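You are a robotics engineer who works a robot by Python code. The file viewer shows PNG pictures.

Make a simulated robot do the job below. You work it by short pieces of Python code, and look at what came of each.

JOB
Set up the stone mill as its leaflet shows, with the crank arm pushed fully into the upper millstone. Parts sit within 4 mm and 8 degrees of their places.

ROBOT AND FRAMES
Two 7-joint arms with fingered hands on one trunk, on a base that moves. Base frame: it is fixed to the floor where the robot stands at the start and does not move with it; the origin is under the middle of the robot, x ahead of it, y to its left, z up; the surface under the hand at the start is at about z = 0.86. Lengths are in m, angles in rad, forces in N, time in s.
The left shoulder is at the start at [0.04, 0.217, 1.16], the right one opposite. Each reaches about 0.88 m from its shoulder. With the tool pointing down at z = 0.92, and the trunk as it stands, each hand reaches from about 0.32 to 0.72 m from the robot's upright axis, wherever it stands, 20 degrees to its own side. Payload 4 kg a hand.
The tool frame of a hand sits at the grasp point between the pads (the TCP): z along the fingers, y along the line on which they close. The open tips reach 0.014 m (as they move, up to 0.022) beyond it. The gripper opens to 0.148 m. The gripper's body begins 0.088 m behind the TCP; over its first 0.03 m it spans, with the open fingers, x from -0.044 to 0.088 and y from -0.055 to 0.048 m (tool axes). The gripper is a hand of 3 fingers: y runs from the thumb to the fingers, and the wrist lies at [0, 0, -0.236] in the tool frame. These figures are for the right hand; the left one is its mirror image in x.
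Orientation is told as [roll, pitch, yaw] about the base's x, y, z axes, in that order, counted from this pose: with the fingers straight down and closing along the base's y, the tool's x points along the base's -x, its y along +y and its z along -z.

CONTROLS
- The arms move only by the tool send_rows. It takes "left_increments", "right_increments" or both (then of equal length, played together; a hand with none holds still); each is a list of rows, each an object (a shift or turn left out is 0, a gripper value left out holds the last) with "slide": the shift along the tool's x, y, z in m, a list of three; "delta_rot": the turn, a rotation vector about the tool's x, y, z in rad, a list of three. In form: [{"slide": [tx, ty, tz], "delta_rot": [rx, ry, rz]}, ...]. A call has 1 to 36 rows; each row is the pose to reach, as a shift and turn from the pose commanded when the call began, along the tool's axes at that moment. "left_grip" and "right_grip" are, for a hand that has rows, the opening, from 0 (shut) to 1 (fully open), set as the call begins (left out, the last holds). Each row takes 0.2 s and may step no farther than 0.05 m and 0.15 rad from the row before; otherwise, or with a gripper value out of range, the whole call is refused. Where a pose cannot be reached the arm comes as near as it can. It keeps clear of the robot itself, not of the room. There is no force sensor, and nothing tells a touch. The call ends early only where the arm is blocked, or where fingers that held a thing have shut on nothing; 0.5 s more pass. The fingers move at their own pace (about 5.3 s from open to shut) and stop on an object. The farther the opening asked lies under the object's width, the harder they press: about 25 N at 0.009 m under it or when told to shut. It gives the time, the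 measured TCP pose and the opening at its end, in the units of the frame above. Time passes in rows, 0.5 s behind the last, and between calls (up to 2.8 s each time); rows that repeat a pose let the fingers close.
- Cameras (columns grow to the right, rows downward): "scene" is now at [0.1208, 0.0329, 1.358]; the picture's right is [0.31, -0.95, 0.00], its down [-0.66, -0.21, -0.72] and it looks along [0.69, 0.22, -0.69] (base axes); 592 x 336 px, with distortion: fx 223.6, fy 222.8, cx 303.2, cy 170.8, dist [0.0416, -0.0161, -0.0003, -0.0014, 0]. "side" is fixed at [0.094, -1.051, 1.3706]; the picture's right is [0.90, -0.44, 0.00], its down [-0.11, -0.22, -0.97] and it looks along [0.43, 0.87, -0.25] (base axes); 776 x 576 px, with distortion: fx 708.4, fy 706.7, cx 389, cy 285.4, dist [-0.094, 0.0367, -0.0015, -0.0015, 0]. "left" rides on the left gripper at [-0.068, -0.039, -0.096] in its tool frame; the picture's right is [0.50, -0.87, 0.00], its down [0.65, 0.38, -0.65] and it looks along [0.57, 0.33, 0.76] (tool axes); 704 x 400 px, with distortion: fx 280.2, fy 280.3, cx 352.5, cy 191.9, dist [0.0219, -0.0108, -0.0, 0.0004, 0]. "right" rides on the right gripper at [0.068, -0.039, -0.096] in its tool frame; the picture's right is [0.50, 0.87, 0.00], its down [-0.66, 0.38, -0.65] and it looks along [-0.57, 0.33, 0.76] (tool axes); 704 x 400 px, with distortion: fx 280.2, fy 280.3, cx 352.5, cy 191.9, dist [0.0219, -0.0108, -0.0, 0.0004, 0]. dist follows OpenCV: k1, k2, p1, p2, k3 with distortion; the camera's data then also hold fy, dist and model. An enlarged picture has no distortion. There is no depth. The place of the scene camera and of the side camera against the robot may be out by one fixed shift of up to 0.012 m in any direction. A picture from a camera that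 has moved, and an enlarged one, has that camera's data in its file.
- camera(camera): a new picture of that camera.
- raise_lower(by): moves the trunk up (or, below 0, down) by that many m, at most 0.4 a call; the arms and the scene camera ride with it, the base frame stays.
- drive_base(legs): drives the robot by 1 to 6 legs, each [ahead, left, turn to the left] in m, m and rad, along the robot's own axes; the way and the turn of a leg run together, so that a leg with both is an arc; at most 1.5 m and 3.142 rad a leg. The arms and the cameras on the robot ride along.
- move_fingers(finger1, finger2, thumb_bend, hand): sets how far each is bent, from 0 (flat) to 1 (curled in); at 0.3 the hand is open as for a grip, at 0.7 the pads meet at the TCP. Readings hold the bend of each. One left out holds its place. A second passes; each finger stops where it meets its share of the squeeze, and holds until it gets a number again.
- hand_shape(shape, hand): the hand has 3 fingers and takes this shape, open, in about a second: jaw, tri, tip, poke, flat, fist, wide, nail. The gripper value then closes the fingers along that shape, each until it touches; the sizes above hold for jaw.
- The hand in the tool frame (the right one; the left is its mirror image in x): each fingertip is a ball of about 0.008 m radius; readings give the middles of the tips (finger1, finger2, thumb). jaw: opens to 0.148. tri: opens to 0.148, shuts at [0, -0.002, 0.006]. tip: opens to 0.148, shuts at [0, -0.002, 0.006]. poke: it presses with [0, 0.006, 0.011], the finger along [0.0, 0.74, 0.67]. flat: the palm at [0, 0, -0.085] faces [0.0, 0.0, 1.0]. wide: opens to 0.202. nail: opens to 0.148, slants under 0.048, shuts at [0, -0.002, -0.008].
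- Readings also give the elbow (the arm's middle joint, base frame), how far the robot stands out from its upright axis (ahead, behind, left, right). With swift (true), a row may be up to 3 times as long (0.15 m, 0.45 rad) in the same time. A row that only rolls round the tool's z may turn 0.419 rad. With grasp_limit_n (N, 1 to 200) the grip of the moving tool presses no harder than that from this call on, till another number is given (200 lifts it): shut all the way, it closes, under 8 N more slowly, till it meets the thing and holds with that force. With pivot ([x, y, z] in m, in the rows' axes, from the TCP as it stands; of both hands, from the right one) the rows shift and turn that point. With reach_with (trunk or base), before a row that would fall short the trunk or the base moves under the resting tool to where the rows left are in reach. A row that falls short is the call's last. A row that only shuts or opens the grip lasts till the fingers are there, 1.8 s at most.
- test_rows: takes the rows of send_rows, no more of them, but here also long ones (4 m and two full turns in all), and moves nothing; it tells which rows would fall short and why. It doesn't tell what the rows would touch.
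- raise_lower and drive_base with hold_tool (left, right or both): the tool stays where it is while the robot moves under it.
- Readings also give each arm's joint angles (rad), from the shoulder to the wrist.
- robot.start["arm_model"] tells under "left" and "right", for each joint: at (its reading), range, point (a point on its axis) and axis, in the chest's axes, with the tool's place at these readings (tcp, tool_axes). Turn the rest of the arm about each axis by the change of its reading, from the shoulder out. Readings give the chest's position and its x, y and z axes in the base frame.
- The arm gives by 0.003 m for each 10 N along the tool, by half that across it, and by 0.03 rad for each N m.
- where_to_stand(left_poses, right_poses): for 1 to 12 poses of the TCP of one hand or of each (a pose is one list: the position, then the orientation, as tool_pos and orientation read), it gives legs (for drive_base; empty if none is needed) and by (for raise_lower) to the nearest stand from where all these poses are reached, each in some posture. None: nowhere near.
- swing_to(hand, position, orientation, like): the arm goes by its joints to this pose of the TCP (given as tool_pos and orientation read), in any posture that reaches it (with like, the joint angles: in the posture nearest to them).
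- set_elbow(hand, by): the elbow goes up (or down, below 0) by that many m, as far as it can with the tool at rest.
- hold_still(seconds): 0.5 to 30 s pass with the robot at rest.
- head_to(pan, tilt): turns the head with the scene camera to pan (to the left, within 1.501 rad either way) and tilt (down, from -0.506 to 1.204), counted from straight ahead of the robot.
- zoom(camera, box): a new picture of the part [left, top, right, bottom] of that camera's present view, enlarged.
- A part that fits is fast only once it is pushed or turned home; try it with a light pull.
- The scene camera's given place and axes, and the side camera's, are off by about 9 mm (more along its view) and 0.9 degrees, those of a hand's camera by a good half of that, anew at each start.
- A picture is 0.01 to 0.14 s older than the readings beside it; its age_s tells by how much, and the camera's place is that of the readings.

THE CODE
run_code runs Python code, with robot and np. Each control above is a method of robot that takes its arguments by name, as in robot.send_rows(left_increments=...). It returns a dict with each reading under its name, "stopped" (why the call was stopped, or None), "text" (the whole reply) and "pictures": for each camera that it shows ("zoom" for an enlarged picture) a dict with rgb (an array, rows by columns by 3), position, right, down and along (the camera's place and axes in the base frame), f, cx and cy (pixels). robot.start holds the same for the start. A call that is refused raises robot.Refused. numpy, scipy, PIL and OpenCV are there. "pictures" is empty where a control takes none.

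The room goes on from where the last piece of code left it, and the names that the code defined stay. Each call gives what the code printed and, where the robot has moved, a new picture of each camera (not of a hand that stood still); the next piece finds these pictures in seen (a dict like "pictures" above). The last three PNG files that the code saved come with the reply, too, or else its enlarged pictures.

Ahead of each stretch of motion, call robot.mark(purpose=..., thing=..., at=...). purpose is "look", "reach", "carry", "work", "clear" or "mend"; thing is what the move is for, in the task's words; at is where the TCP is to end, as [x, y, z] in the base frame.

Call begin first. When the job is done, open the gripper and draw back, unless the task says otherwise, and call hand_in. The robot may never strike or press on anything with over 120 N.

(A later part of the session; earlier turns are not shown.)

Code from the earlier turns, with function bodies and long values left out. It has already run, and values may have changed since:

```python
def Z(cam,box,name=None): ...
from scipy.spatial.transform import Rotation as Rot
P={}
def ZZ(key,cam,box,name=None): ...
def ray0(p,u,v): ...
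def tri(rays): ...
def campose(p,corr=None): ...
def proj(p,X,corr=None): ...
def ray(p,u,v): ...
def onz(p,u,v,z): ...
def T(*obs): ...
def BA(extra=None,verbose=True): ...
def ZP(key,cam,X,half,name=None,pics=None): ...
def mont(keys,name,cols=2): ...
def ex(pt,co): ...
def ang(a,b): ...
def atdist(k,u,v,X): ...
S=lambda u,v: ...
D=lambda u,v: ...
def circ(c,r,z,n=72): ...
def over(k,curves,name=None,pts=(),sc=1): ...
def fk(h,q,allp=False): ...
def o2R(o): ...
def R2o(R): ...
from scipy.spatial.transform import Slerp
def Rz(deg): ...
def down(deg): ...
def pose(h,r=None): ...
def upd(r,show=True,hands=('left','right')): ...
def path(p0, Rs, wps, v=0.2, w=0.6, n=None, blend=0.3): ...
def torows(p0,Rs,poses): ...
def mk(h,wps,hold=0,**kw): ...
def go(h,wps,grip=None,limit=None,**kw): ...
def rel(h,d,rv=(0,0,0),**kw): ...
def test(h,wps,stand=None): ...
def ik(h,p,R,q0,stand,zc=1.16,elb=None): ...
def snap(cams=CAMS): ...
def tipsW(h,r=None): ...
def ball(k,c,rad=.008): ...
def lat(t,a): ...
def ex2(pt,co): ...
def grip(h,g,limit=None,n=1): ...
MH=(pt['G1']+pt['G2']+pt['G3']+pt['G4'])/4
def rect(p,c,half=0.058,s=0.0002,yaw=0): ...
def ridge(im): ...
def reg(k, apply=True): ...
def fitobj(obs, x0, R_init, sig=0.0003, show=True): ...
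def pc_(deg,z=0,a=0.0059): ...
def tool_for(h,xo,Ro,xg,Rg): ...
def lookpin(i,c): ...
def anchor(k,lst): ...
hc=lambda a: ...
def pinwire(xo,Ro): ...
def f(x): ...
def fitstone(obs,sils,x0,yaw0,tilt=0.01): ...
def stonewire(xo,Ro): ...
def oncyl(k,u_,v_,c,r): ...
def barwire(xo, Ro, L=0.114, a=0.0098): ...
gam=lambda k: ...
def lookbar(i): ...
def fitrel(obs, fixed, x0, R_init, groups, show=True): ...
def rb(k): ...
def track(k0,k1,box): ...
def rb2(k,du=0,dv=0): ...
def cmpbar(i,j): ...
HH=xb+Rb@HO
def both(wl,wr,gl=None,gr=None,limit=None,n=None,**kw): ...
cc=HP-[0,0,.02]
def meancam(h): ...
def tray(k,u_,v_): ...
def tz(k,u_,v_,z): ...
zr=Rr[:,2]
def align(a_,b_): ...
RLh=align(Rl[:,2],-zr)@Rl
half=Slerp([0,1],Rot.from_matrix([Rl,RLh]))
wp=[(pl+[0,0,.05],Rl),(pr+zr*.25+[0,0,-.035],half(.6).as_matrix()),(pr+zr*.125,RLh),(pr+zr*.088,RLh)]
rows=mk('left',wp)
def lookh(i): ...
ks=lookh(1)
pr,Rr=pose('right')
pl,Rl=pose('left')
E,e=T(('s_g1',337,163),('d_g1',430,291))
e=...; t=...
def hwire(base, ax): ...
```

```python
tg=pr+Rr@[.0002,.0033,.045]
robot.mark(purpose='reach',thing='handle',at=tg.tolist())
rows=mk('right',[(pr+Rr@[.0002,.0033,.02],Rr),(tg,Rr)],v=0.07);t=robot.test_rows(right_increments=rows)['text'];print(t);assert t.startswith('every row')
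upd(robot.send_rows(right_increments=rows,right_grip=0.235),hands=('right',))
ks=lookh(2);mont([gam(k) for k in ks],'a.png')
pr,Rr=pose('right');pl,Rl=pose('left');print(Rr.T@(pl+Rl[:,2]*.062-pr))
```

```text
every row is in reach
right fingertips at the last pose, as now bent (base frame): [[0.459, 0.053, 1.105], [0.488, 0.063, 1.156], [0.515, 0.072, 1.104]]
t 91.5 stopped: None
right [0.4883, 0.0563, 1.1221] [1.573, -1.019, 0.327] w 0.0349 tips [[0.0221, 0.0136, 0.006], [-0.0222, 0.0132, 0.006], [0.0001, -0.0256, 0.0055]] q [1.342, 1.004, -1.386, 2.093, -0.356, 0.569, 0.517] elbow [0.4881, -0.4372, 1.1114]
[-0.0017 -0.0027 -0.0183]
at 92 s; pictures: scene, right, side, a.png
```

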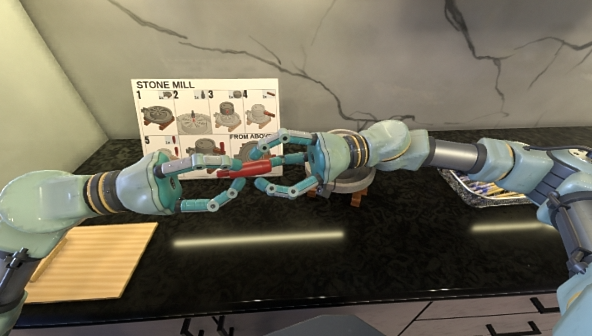

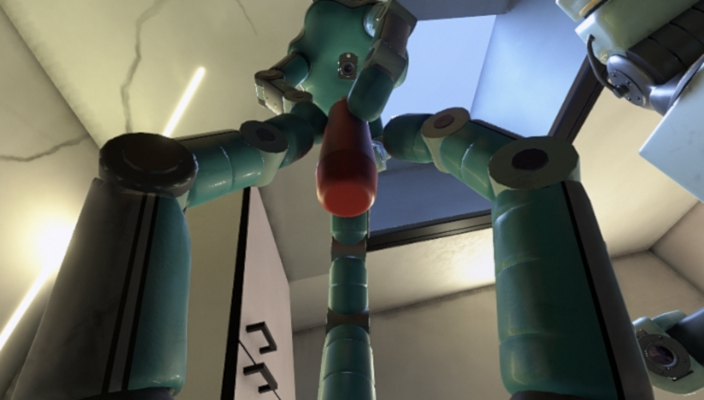

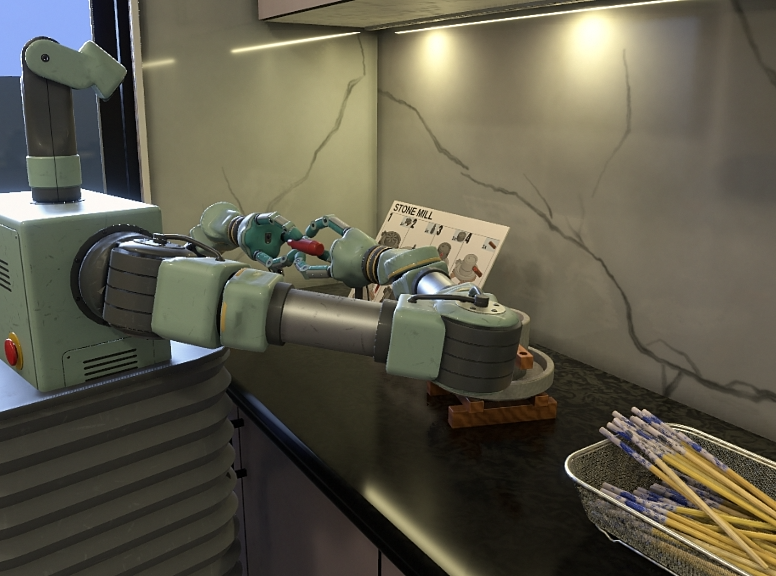

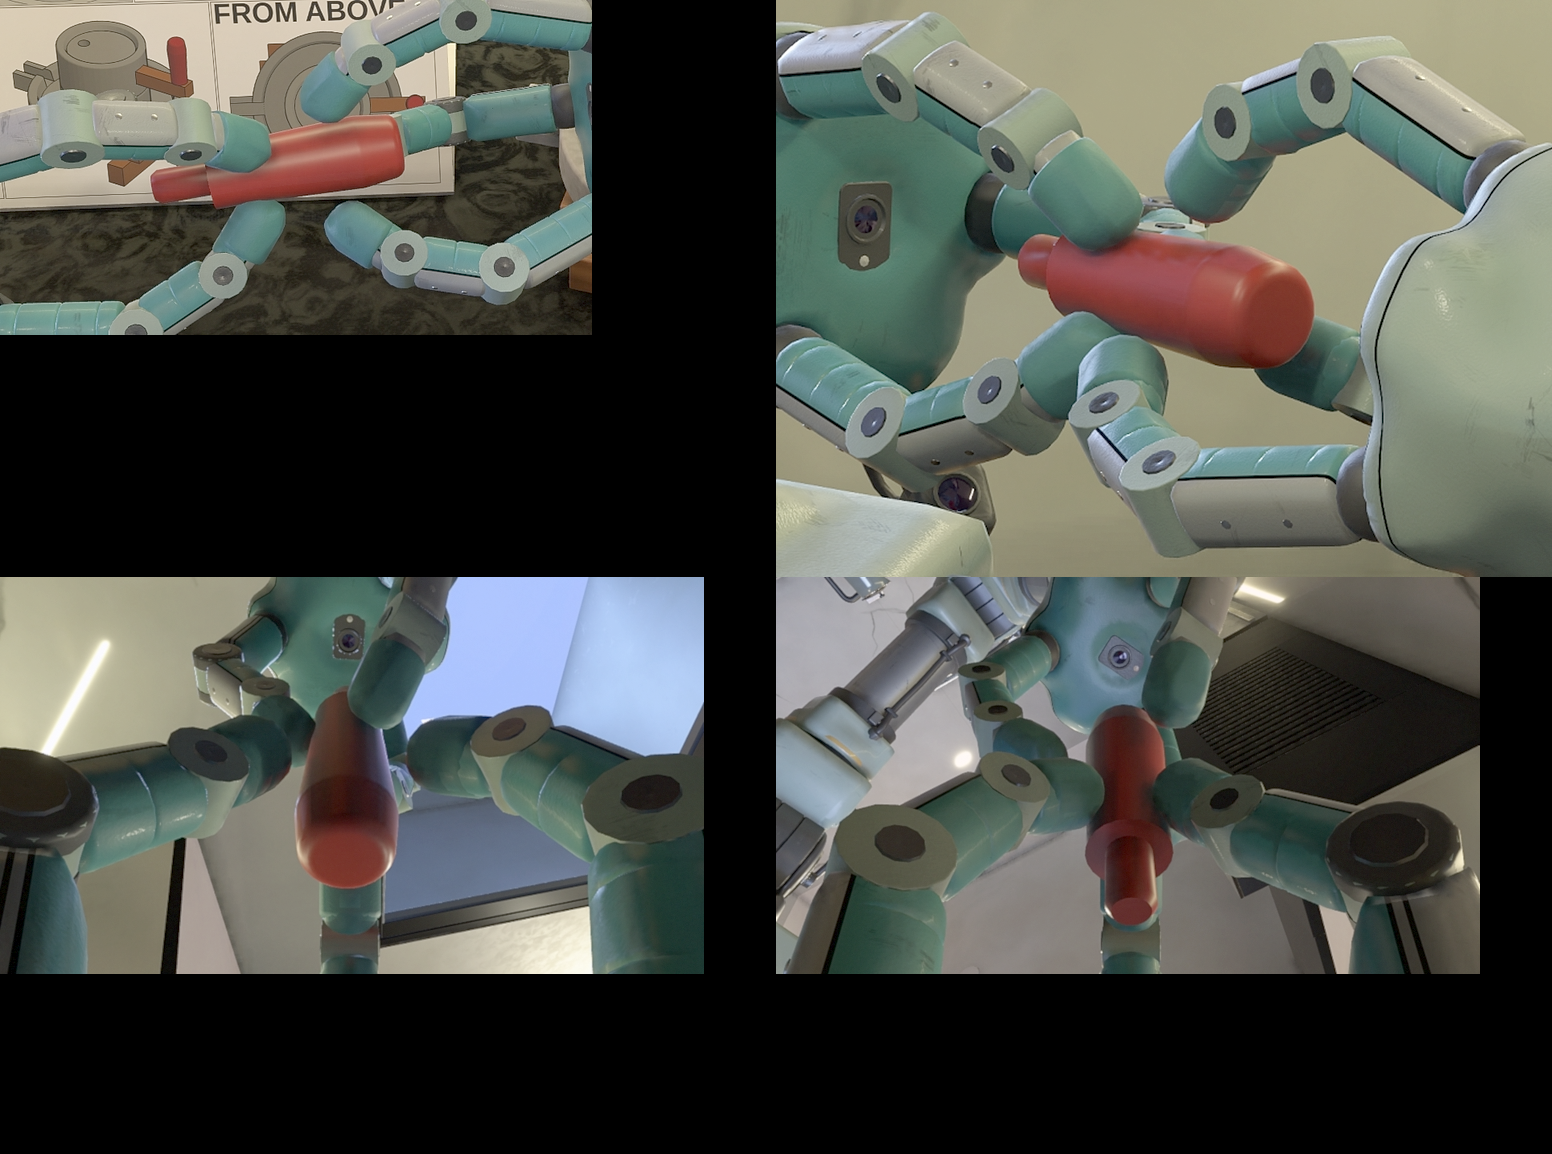

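```python
E,e=T(('s_g2',402,149),('d_g2',509,313));print('fixed cams',Rr.T@(E-pr),e)
for n,ob in {'F2d':[('s_g2',371,65),('d_g2',449,122)],'F1d':[('s_g2',404,252),('d_g2',327,402)]}.items():
    X,e=T(*ob);t=Rr.T@(X-pr);print(n,t,e,lat(t,150 if n[1]=='2' else 30).round(4))
e=tz('r_g2',345,281,-.016);print(e)
assert np.linalg.norm(e[:2])<0.0025
grip('right',0,limit=15)
ks=lookh(3);mont([gam(k) for k in ks],'a.png')
```

```text
fixed cams [-0.0013 -0.0011 -0.0165] [0.001 0.001]
F2d [-0.0325  0.0269 -0.0084] [0.0004 0.0004] -0.0071
F1d [ 0.031   0.0267 -0.0085] [0.0005 0.0005] 0.0077
[ 0.0009  0.0005 -0.016 ]
t 92.7 stopped: None
right [0.4885, 0.0566, 1.1218] [1.573, -1.019, 0.327] w 0.0207 tips [[0.015, 0.0092, 0.0046], [-0.0158, 0.0104, 0.0055], [-0.0007, -0.0178, 0.0062]] q [1.342, 1.002, -1.386, 2.093, -0.356, 0.567, 0.518] elbow [0.4881, -0.4372, 1.1114]
at 93 s; pictures: scene, right, side, a.png
```

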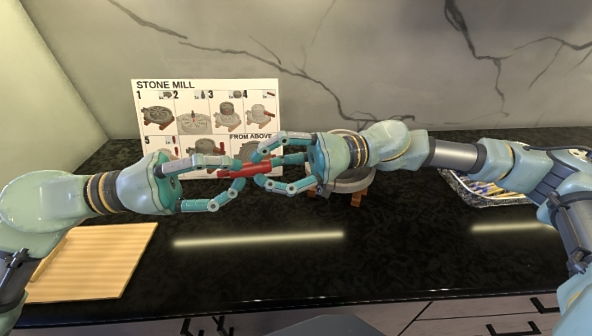

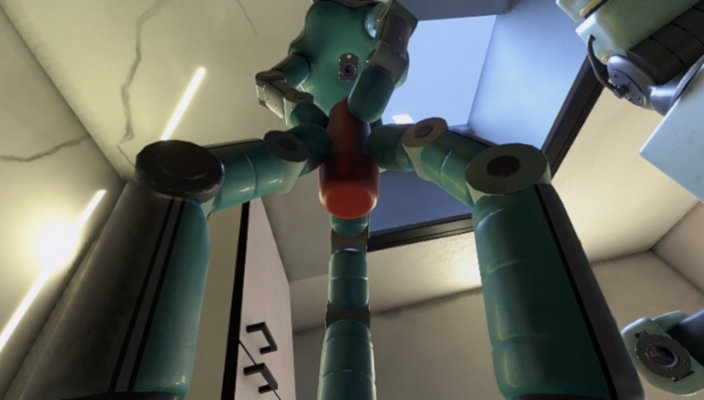

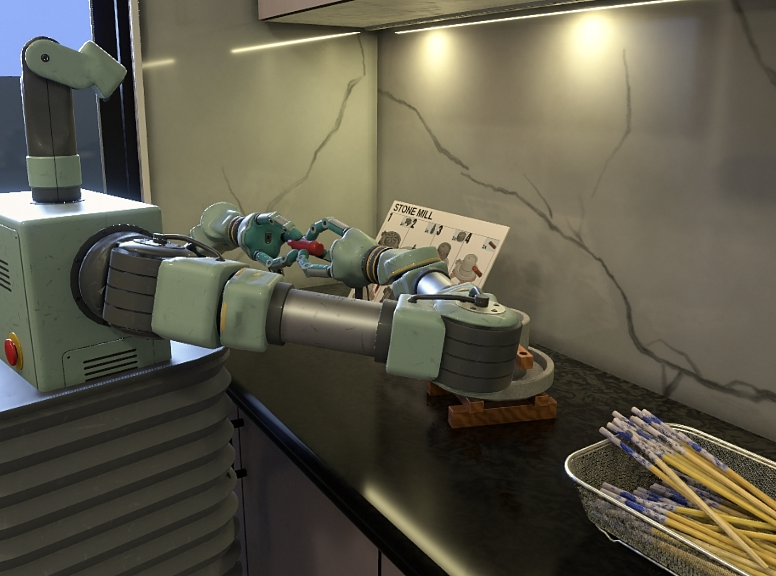

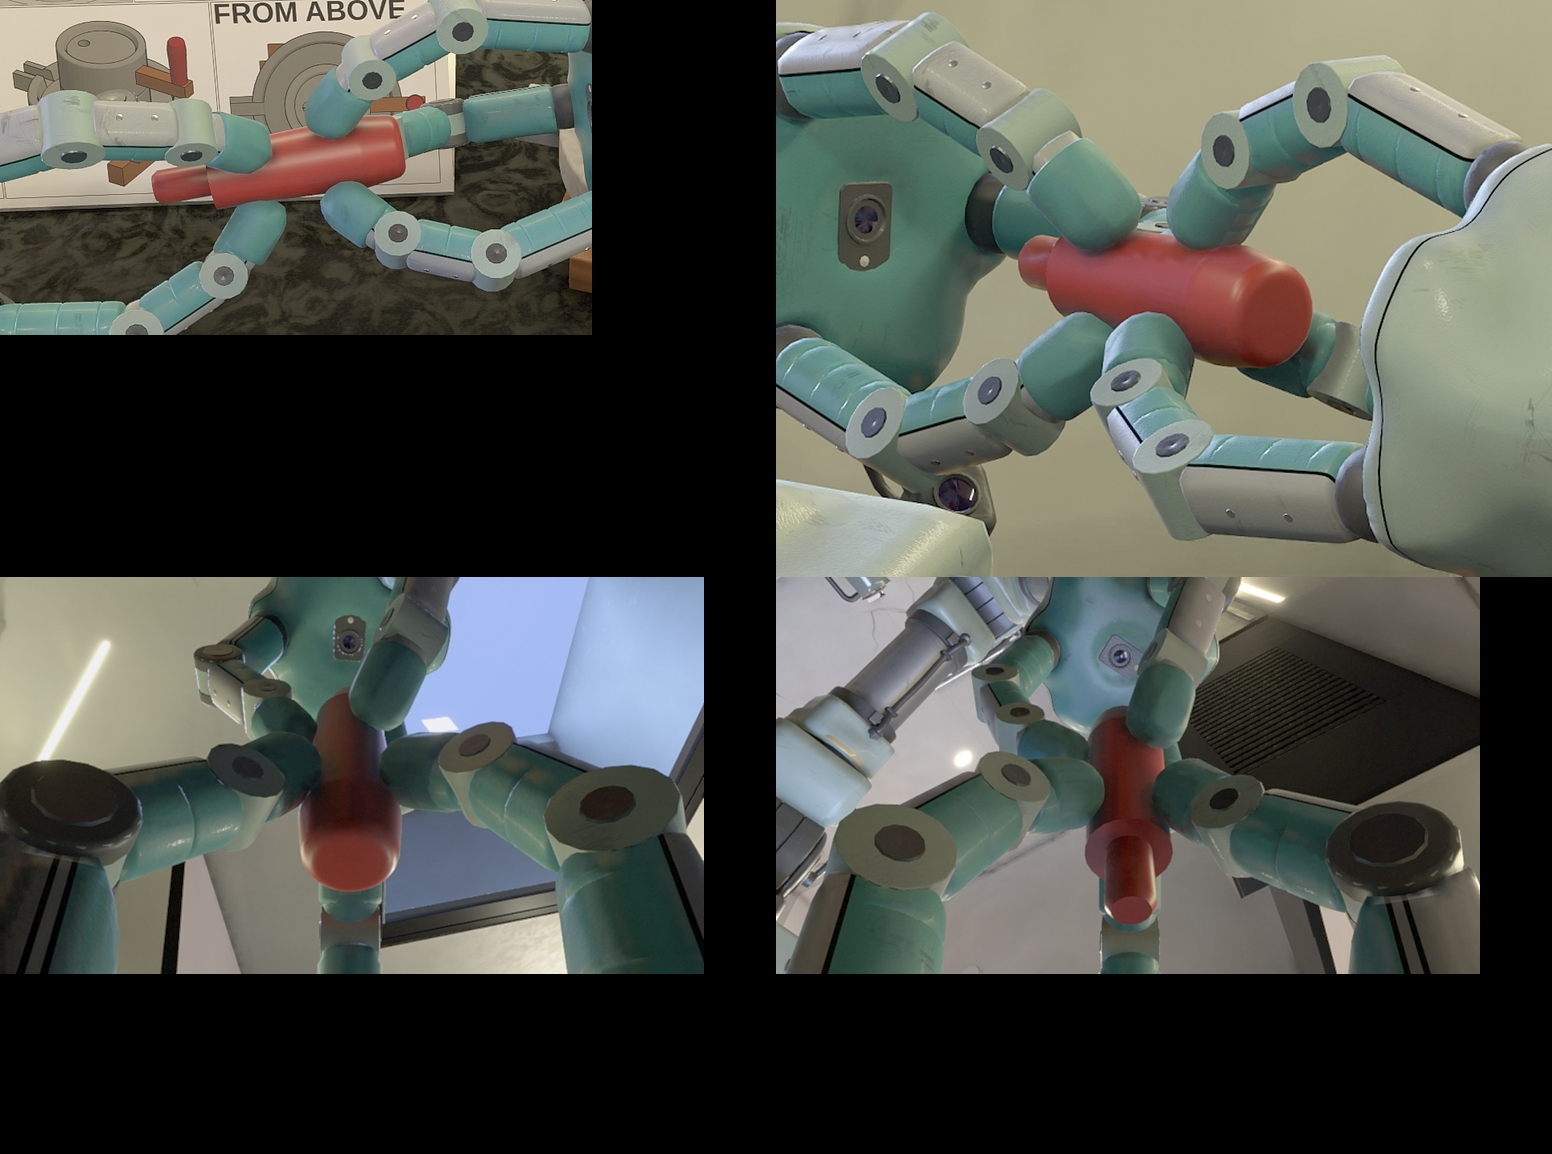

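```python
pl,Rl=pose('left')
robot.mark(purpose='clear',thing='handle',at=pl.tolist())
grip('left',0.3)
pr,Rr=pose('right');Rf=align(Rr[:,2],np.array([0,0,-1.]))@Rr
sl=Slerp([0,1],Rot.from_matrix([Rr,Rf]))
wp=[(pr-Rr[:,2]*.06,Rr),([.62,-.18,1.14],sl(.68).as_matrix()),(HH+[-.006,0,.112],Rf),(HH+[0,0,.082],Rf)]
for pp_,RR_ in path(pr,Rr,wp):
    t_=pp_+RR_[:,2]*.07;c_=pp_+RR_@[.095,-.055,-.11]
    print('tip',t_,np.linalg.norm((t_-MH)[:2]).round(3),'in left',Rl.T@(t_-pl),'cam',c_)
rows=mk('right',wp);t=robot.test_rows(right_increments=rows)['text'];print(len(rows),t)
```

```text
t 93.9 stopped: None
left [0.4771, 0.0986, 1.1221] [1.584, 1.48, -2.8] w 0.0437 tips [[-0.0265, 0.0149, 0.0062], [0.0263, 0.0159, 0.0064], [0.0005, -0.0301, 0.0057]] q [0.789, 0.597, -0.548, 2.091, -1.463, 1.004, 0.812] elbow [0.2046, 0.4369, 0.9567]
tip [0.4681 0.115  1.1222] 0.357 in left [-0.0003  0.0028 -0.0187] cam [ 0.5234 -0.0562  1.0122]
tip [0.4739 0.0966 1.1221] 0.34 in left [-0.0004  0.0033  0.0006] cam [ 0.5292 -0.0746  1.0122]
tip [0.4831 0.0704 1.1221] 0.317 in left [-0.0004  0.0031  0.0283] cam [ 0.5384 -0.1007  1.0122]
tip [0.4954 0.0431 1.1157] 0.292 in left [-0.0066 -0.0003  0.0581] cam [ 0.5539 -0.1375  1.0239]
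tip [0.5074 0.0174 1.109 ] 0.268 in left [-0.013  -0.0039  0.0863] cam [ 0.5689 -0.1721  1.0401]
tip [ 0.5193 -0.0071  1.1034] 0.246 in left [-0.0183 -0.0077  0.1134] cam [ 0.583  -0.203   1.0582]
tip [ 0.5314 -0.0307  1.0986] 0.226 in left [-0.0229 -0.012   0.1396] cam [ 0.5964 -0.2302  1.0777]
tip [ 0.544  -0.0536  1.0943] 0.206 in left [-0.0267 -0.0169  0.1653] cam [ 0.6093 -0.254   1.0981]
tip [ 0.5573 -0.0759  1.0905] 0.187 in left [-0.03   -0.0225  0.1907] cam [ 0.622  -0.2745  1.1189]
tip [ 0.5715 -0.0979  1.087 ] 0.17 in left [-0.033  -0.0291  0.2161] cam [ 0.6347 -0.292   1.1395]
tip [ 0.587  -0.1197  1.0835] 0.154 in left [-0.0359 -0.0369  0.2418] cam [ 0.6477 -0.3068  1.1595]
tip [ 0.6038 -0.1416  1.0798] 0.139 in left [-0.0387 -0.0461  0.268 ] cam [ 0.6612 -0.319   1.1782]
tip [ 0.6239 -0.1644  1.0753] 0.127 in left [-0.0422 -0.0581  0.2961] cam [ 0.6772 -0.3298  1.1948]
tip [ 0.6496 -0.1889  1.0685] 0.117 in left [-0.0475 -0.0749  0.3276] cam [ 0.698  -0.3399  1.2075]
tip [ 0.6761 -0.2117  1.0594] 0.116 in left [-0.0551 -0.0934  0.3577] cam [ 0.7189 -0.3463  1.2159]
tip [ 0.6987 -0.2292  1.0479] 0.122 in left [-0.0651 -0.1101  0.3815] cam [ 0.7352 -0.3456  1.2198]
tip [ 0.7094 -0.2356  1.0371] 0.125 in left [-0.0751 -0.1191  0.3911] cam [ 0.7421 -0.3404  1.2171]
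tip [ 0.713  -0.2356  1.0186] 0.124 in left [-0.0933 -0.1242  0.3922] cam [ 0.7456 -0.3404  1.1986]
tip [ 0.7141 -0.2356  1.01  ] 0.124 in left [-0.1017 -0.126   0.3926] cam [ 0.7468 -0.3404  1.19  ]
19 every row is in reach
right fingertips at the last pose, as now bent (base frame): [[0.703, -0.246, 1.075], [0.709, -0.217, 1.075], [0.731, -0.238, 1.075]]
at 94 s; pictures: scene, left, side
```

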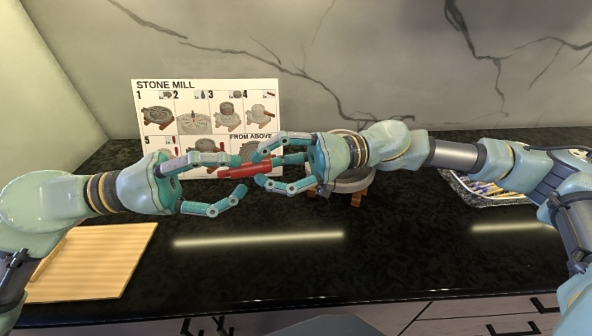

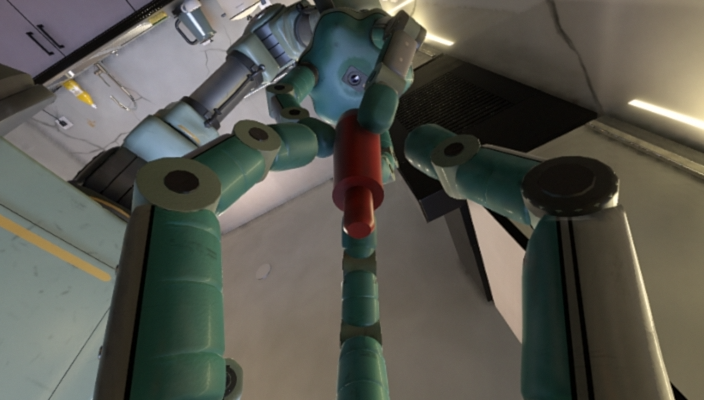

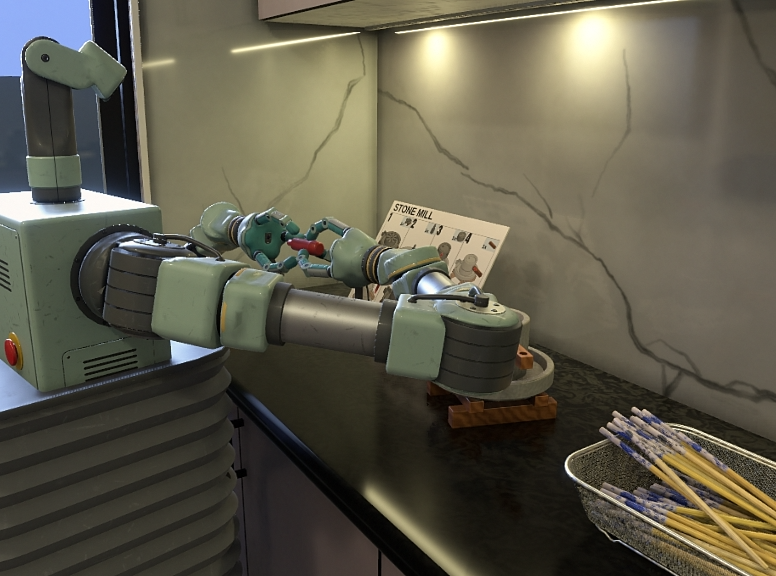

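```python
robot.mark(purpose='carry',thing='handle',at=(HH+[0,0,.051]).tolist())
upd(robot.send_rows(right_increments=rows),hands=('right',))
def lookpeg(i):
    snap()
    ZP(f'd_e{i}','side',HH+[0,0,.045],44);ZP(f'd_f{i}','side',HH+[0,0,.008],17);ZP(f's_e{i}','scene',HH+[0,0,.045],21);ZP(f's_f{i}','scene',HH+[0,0,.008],10);ZP(f'r_f{i}','right',HH+[0,0,.008],36);ZZ(f'r_e{i}','right',[120,30,580,290])
    mont([gam(k) for k in(f'd_e{i}',f'd_f{i}',f's_e{i}',f's_f{i}')],'a.png');mont([gam(k) for k in(f'r_e{i}',f'r_f{i}')],'b.png')
lookpeg(1)
```

```text
t 98.4 stopped: None
right [0.7142, -0.2351, 1.0791] [0.003, -0.004, 1.347] w 0.0213 tips [[0.0148, 0.0086, 0.0046], [-0.0166, 0.0089, 0.0055], [-0.0002, -0.0177, 0.0047]] q [2.121, 0.86, -1.993, 1.321, -1.92, 2.042, 0.276] elbow [0.485, -0.4017, 1.2831]
at 98 s; pictures: scene, right, side, a.png, b.png
```

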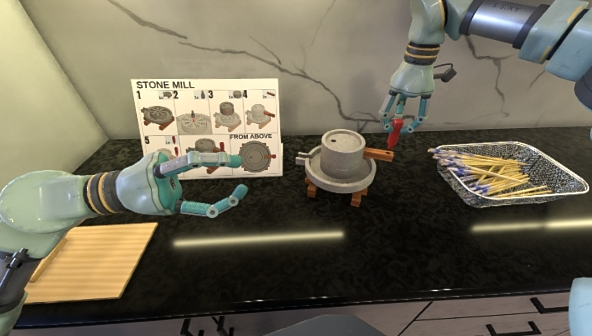

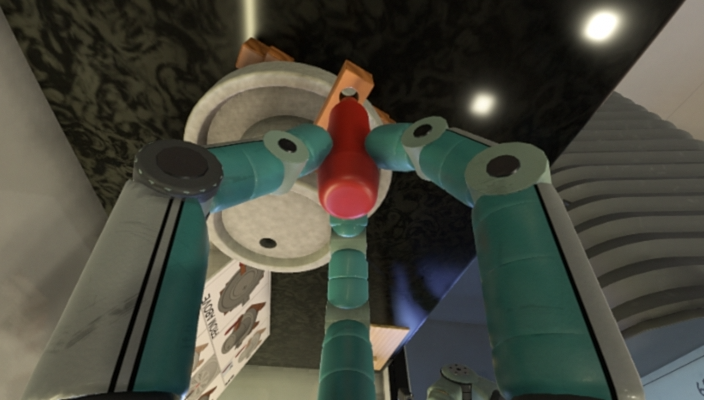

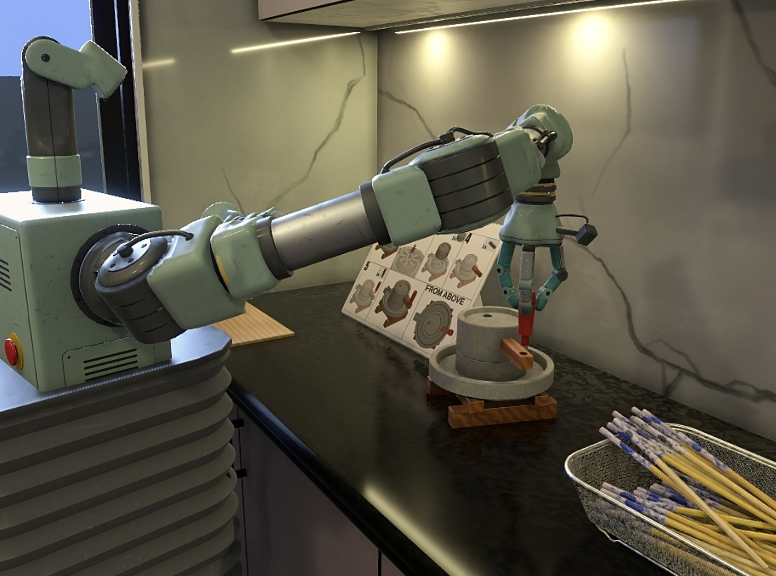

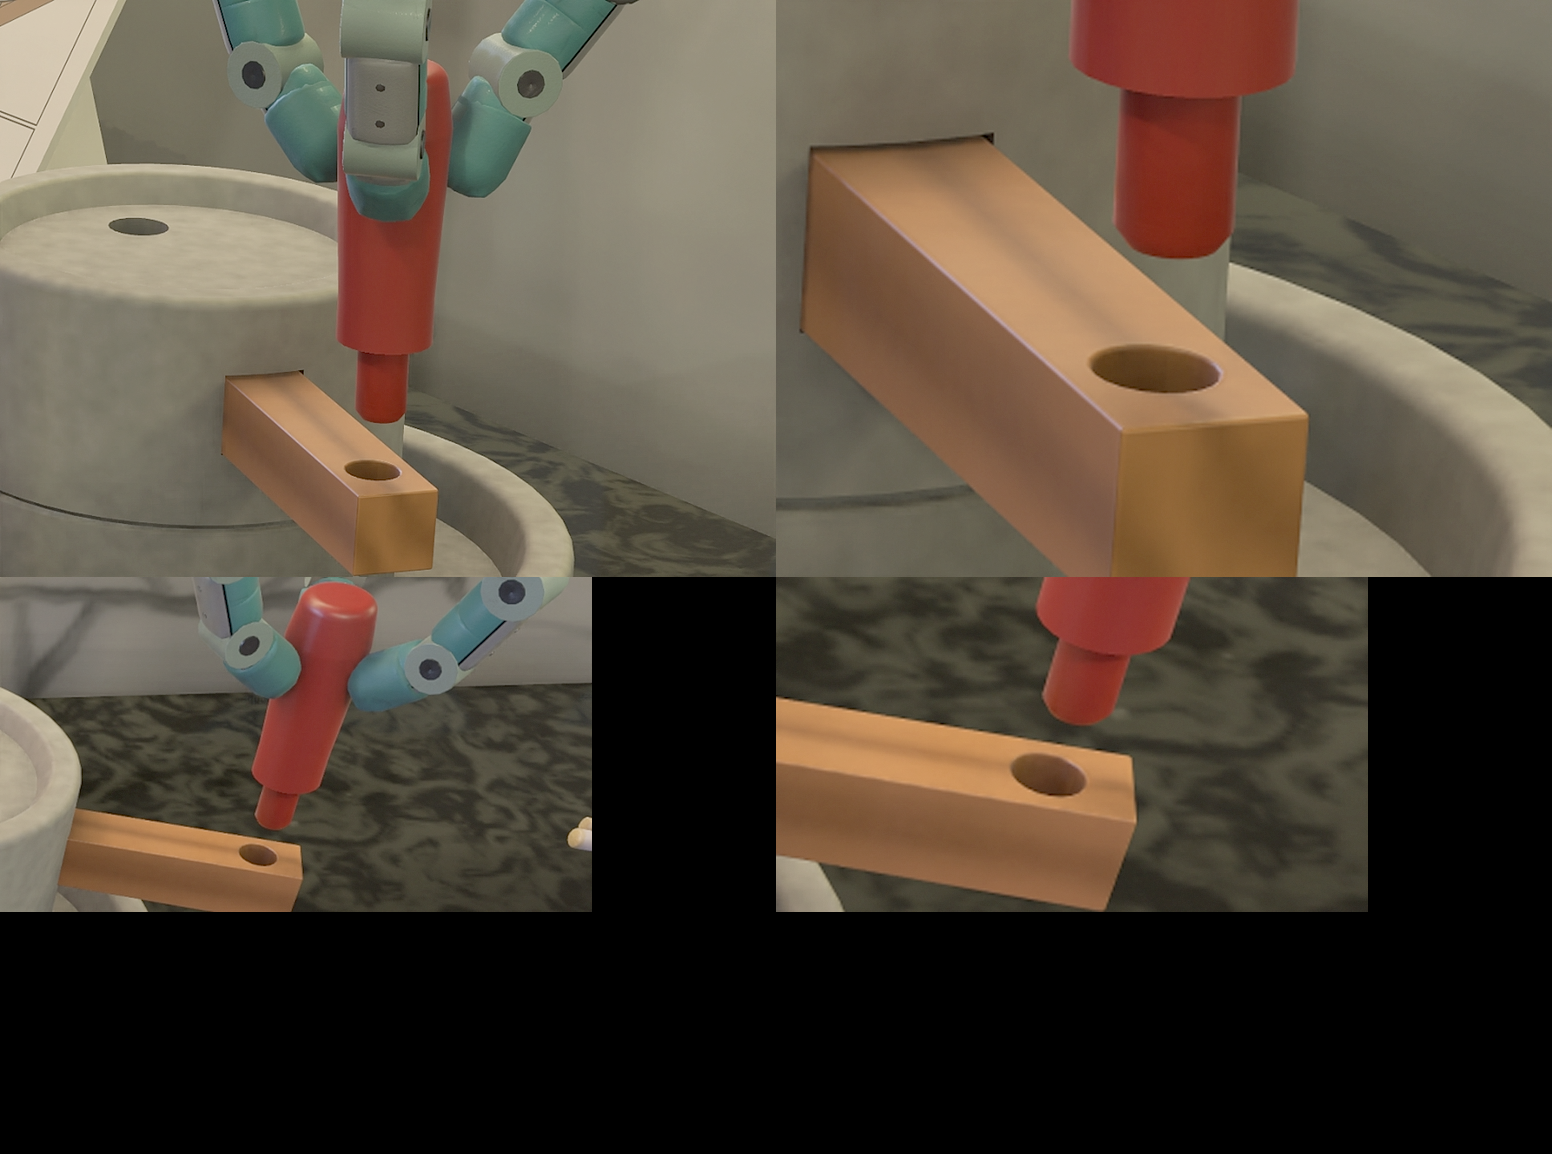

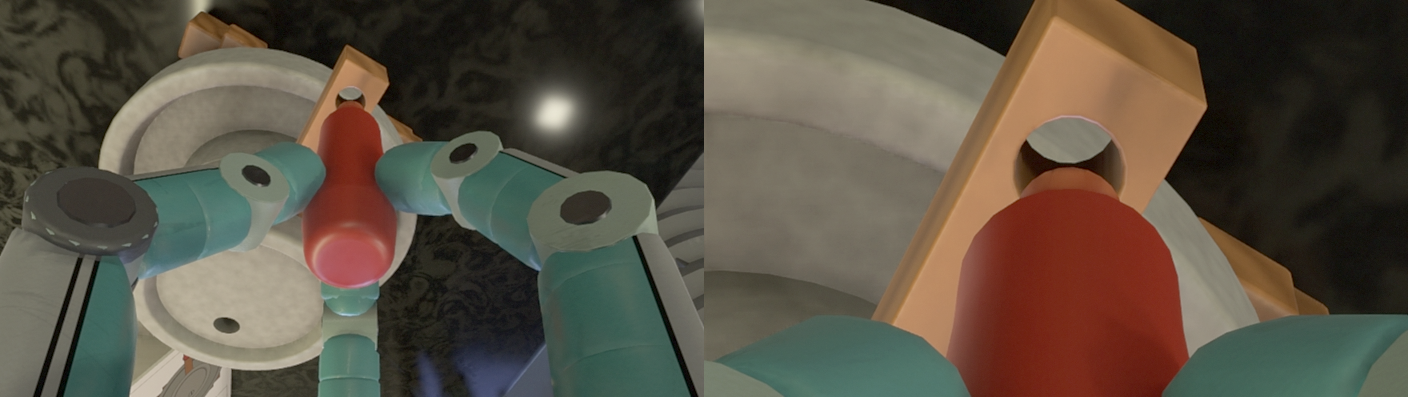

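```python
for k,k2,uv in(('d_f1','d_e1',(380,368)),('s_f1','s_e1',(272,198)),('r_f1','r_e1',(366,168))):
    d=anchor(k,[(HH,*uv)]);P[k2]['position']=P[k2]['position']-d;print(k,d)
pg_,e=T(('d_f1',398,220),('s_f1',304,120));sh,e2=T(('d_f1',408,60),('s_f1',329,40));print(pg_-HH,e,sh-HH,e2)
tp,e3=T(('s_e1',339,26),('r_e1',347,259));print(tp-HH,e3,atdist('d_e1',397,130,HH)-HH)
ax=(pg_-tp)/np.linalg.norm(pg_-tp);print(ax,np.linalg.norm(pg_-tp))
mont([over(k,hwire(pg_-ax*.0838,ax)+[circ(HH,.00625,HH[2])]) for k in('d_e1','d_f1','s_e1','s_f1','r_e1','r_f1')],'c.png')
```

```text
d_f1 [0.0004 0.0003 0.    ]
s_f1 [0.0014 0.0012 0.    ]
r_f1 [-0.0013 -0.0007  0.    ]
[ 0.0001 -0.0014  0.0162] [0.0002 0.0002] [ 0.0001 -0.0013  0.0328] [0. 0.]
[-0.0004  0.      0.0966] [0.0007 0.0007] [ 0.0005 -0.0004  0.0828]
[ 0.0064 -0.0177 -0.9998] 0.08036105141418574
at 98 s; pictures: c.png
```

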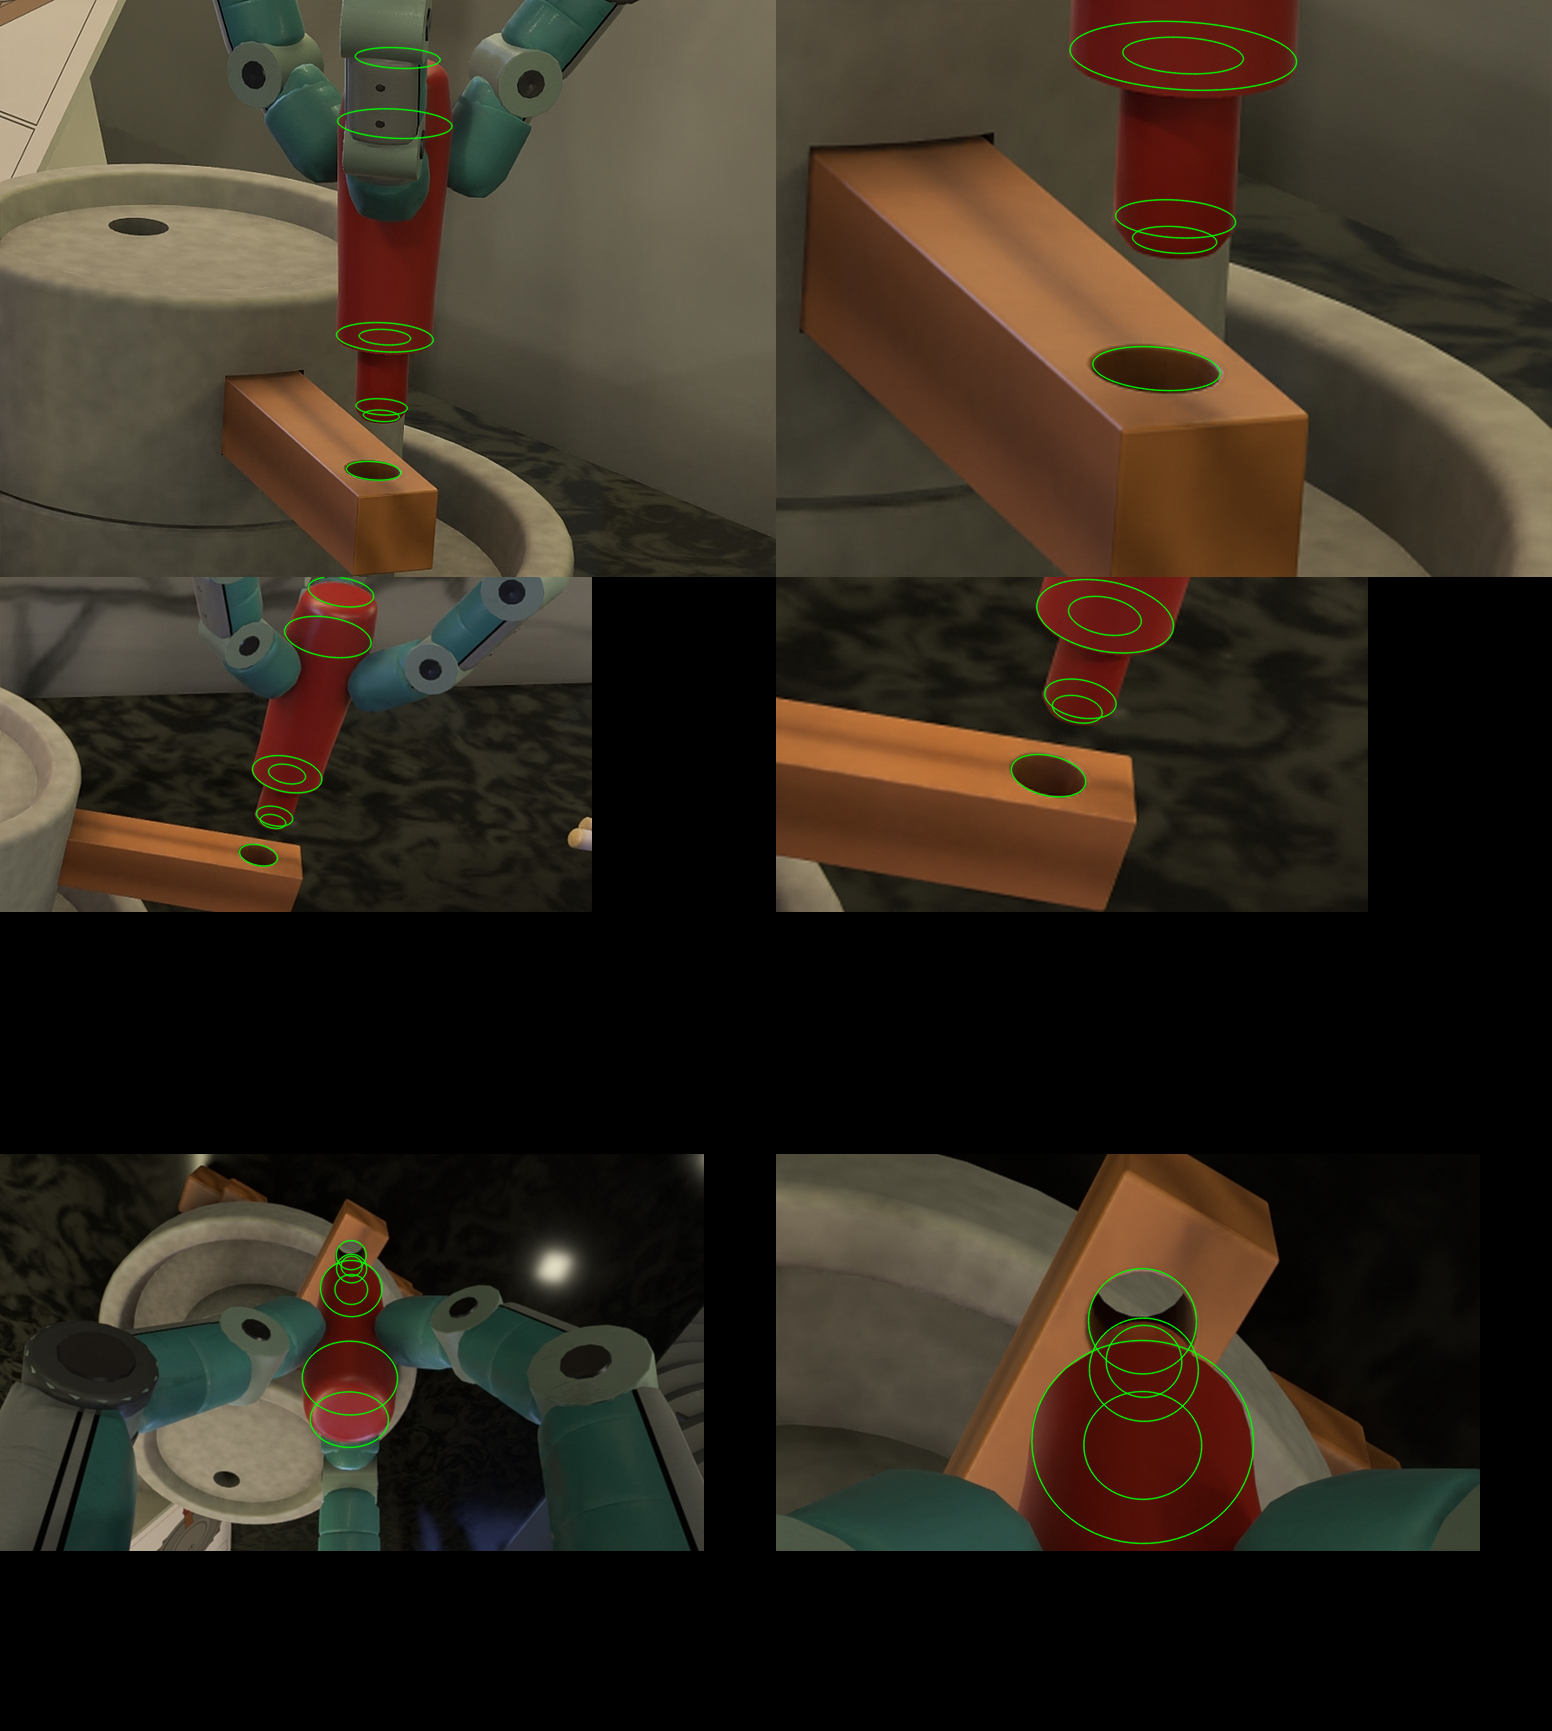

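```python
p,R=pose('right');dR=Rot.from_rotvec([.018,0,0]).as_matrix()
tg=HH+[0,0,.0036]+dR@(p-pg_)
go('right',[(tg,dR@R)],n=3)
lookpeg(2)
for k,k2,k0 in(('d_f2','d_e2','d_f1'),('s_f2','s_e2','s_f1')):P[k]['position']=P[k0]['position'];P[k2]['position']=P[k0]['position']
mont([over(k,hwire(HH+[0,0,.0036+.0838],np.array([0,1e-3,-1.]))) for k in('d_f2','s_f2')],'c.png')
```

```text
t 99.6 stopped: None
right [0.7151, -0.2353, 1.0662] [0.008, -0.017, 1.349] w 0.0212 tips [[0.014, 0.007, 0.0045], [-0.0166, 0.0089, 0.0055], [-0.0002, -0.0178, 0.0061]] q [2.089, 0.876, -1.977, 1.335, -1.911, 2.009, 0.298] elbow [0.4897, -0.4082, 1.2732]
at 100 s; pictures: scene, right, side, a.png, b.png, c.png
```

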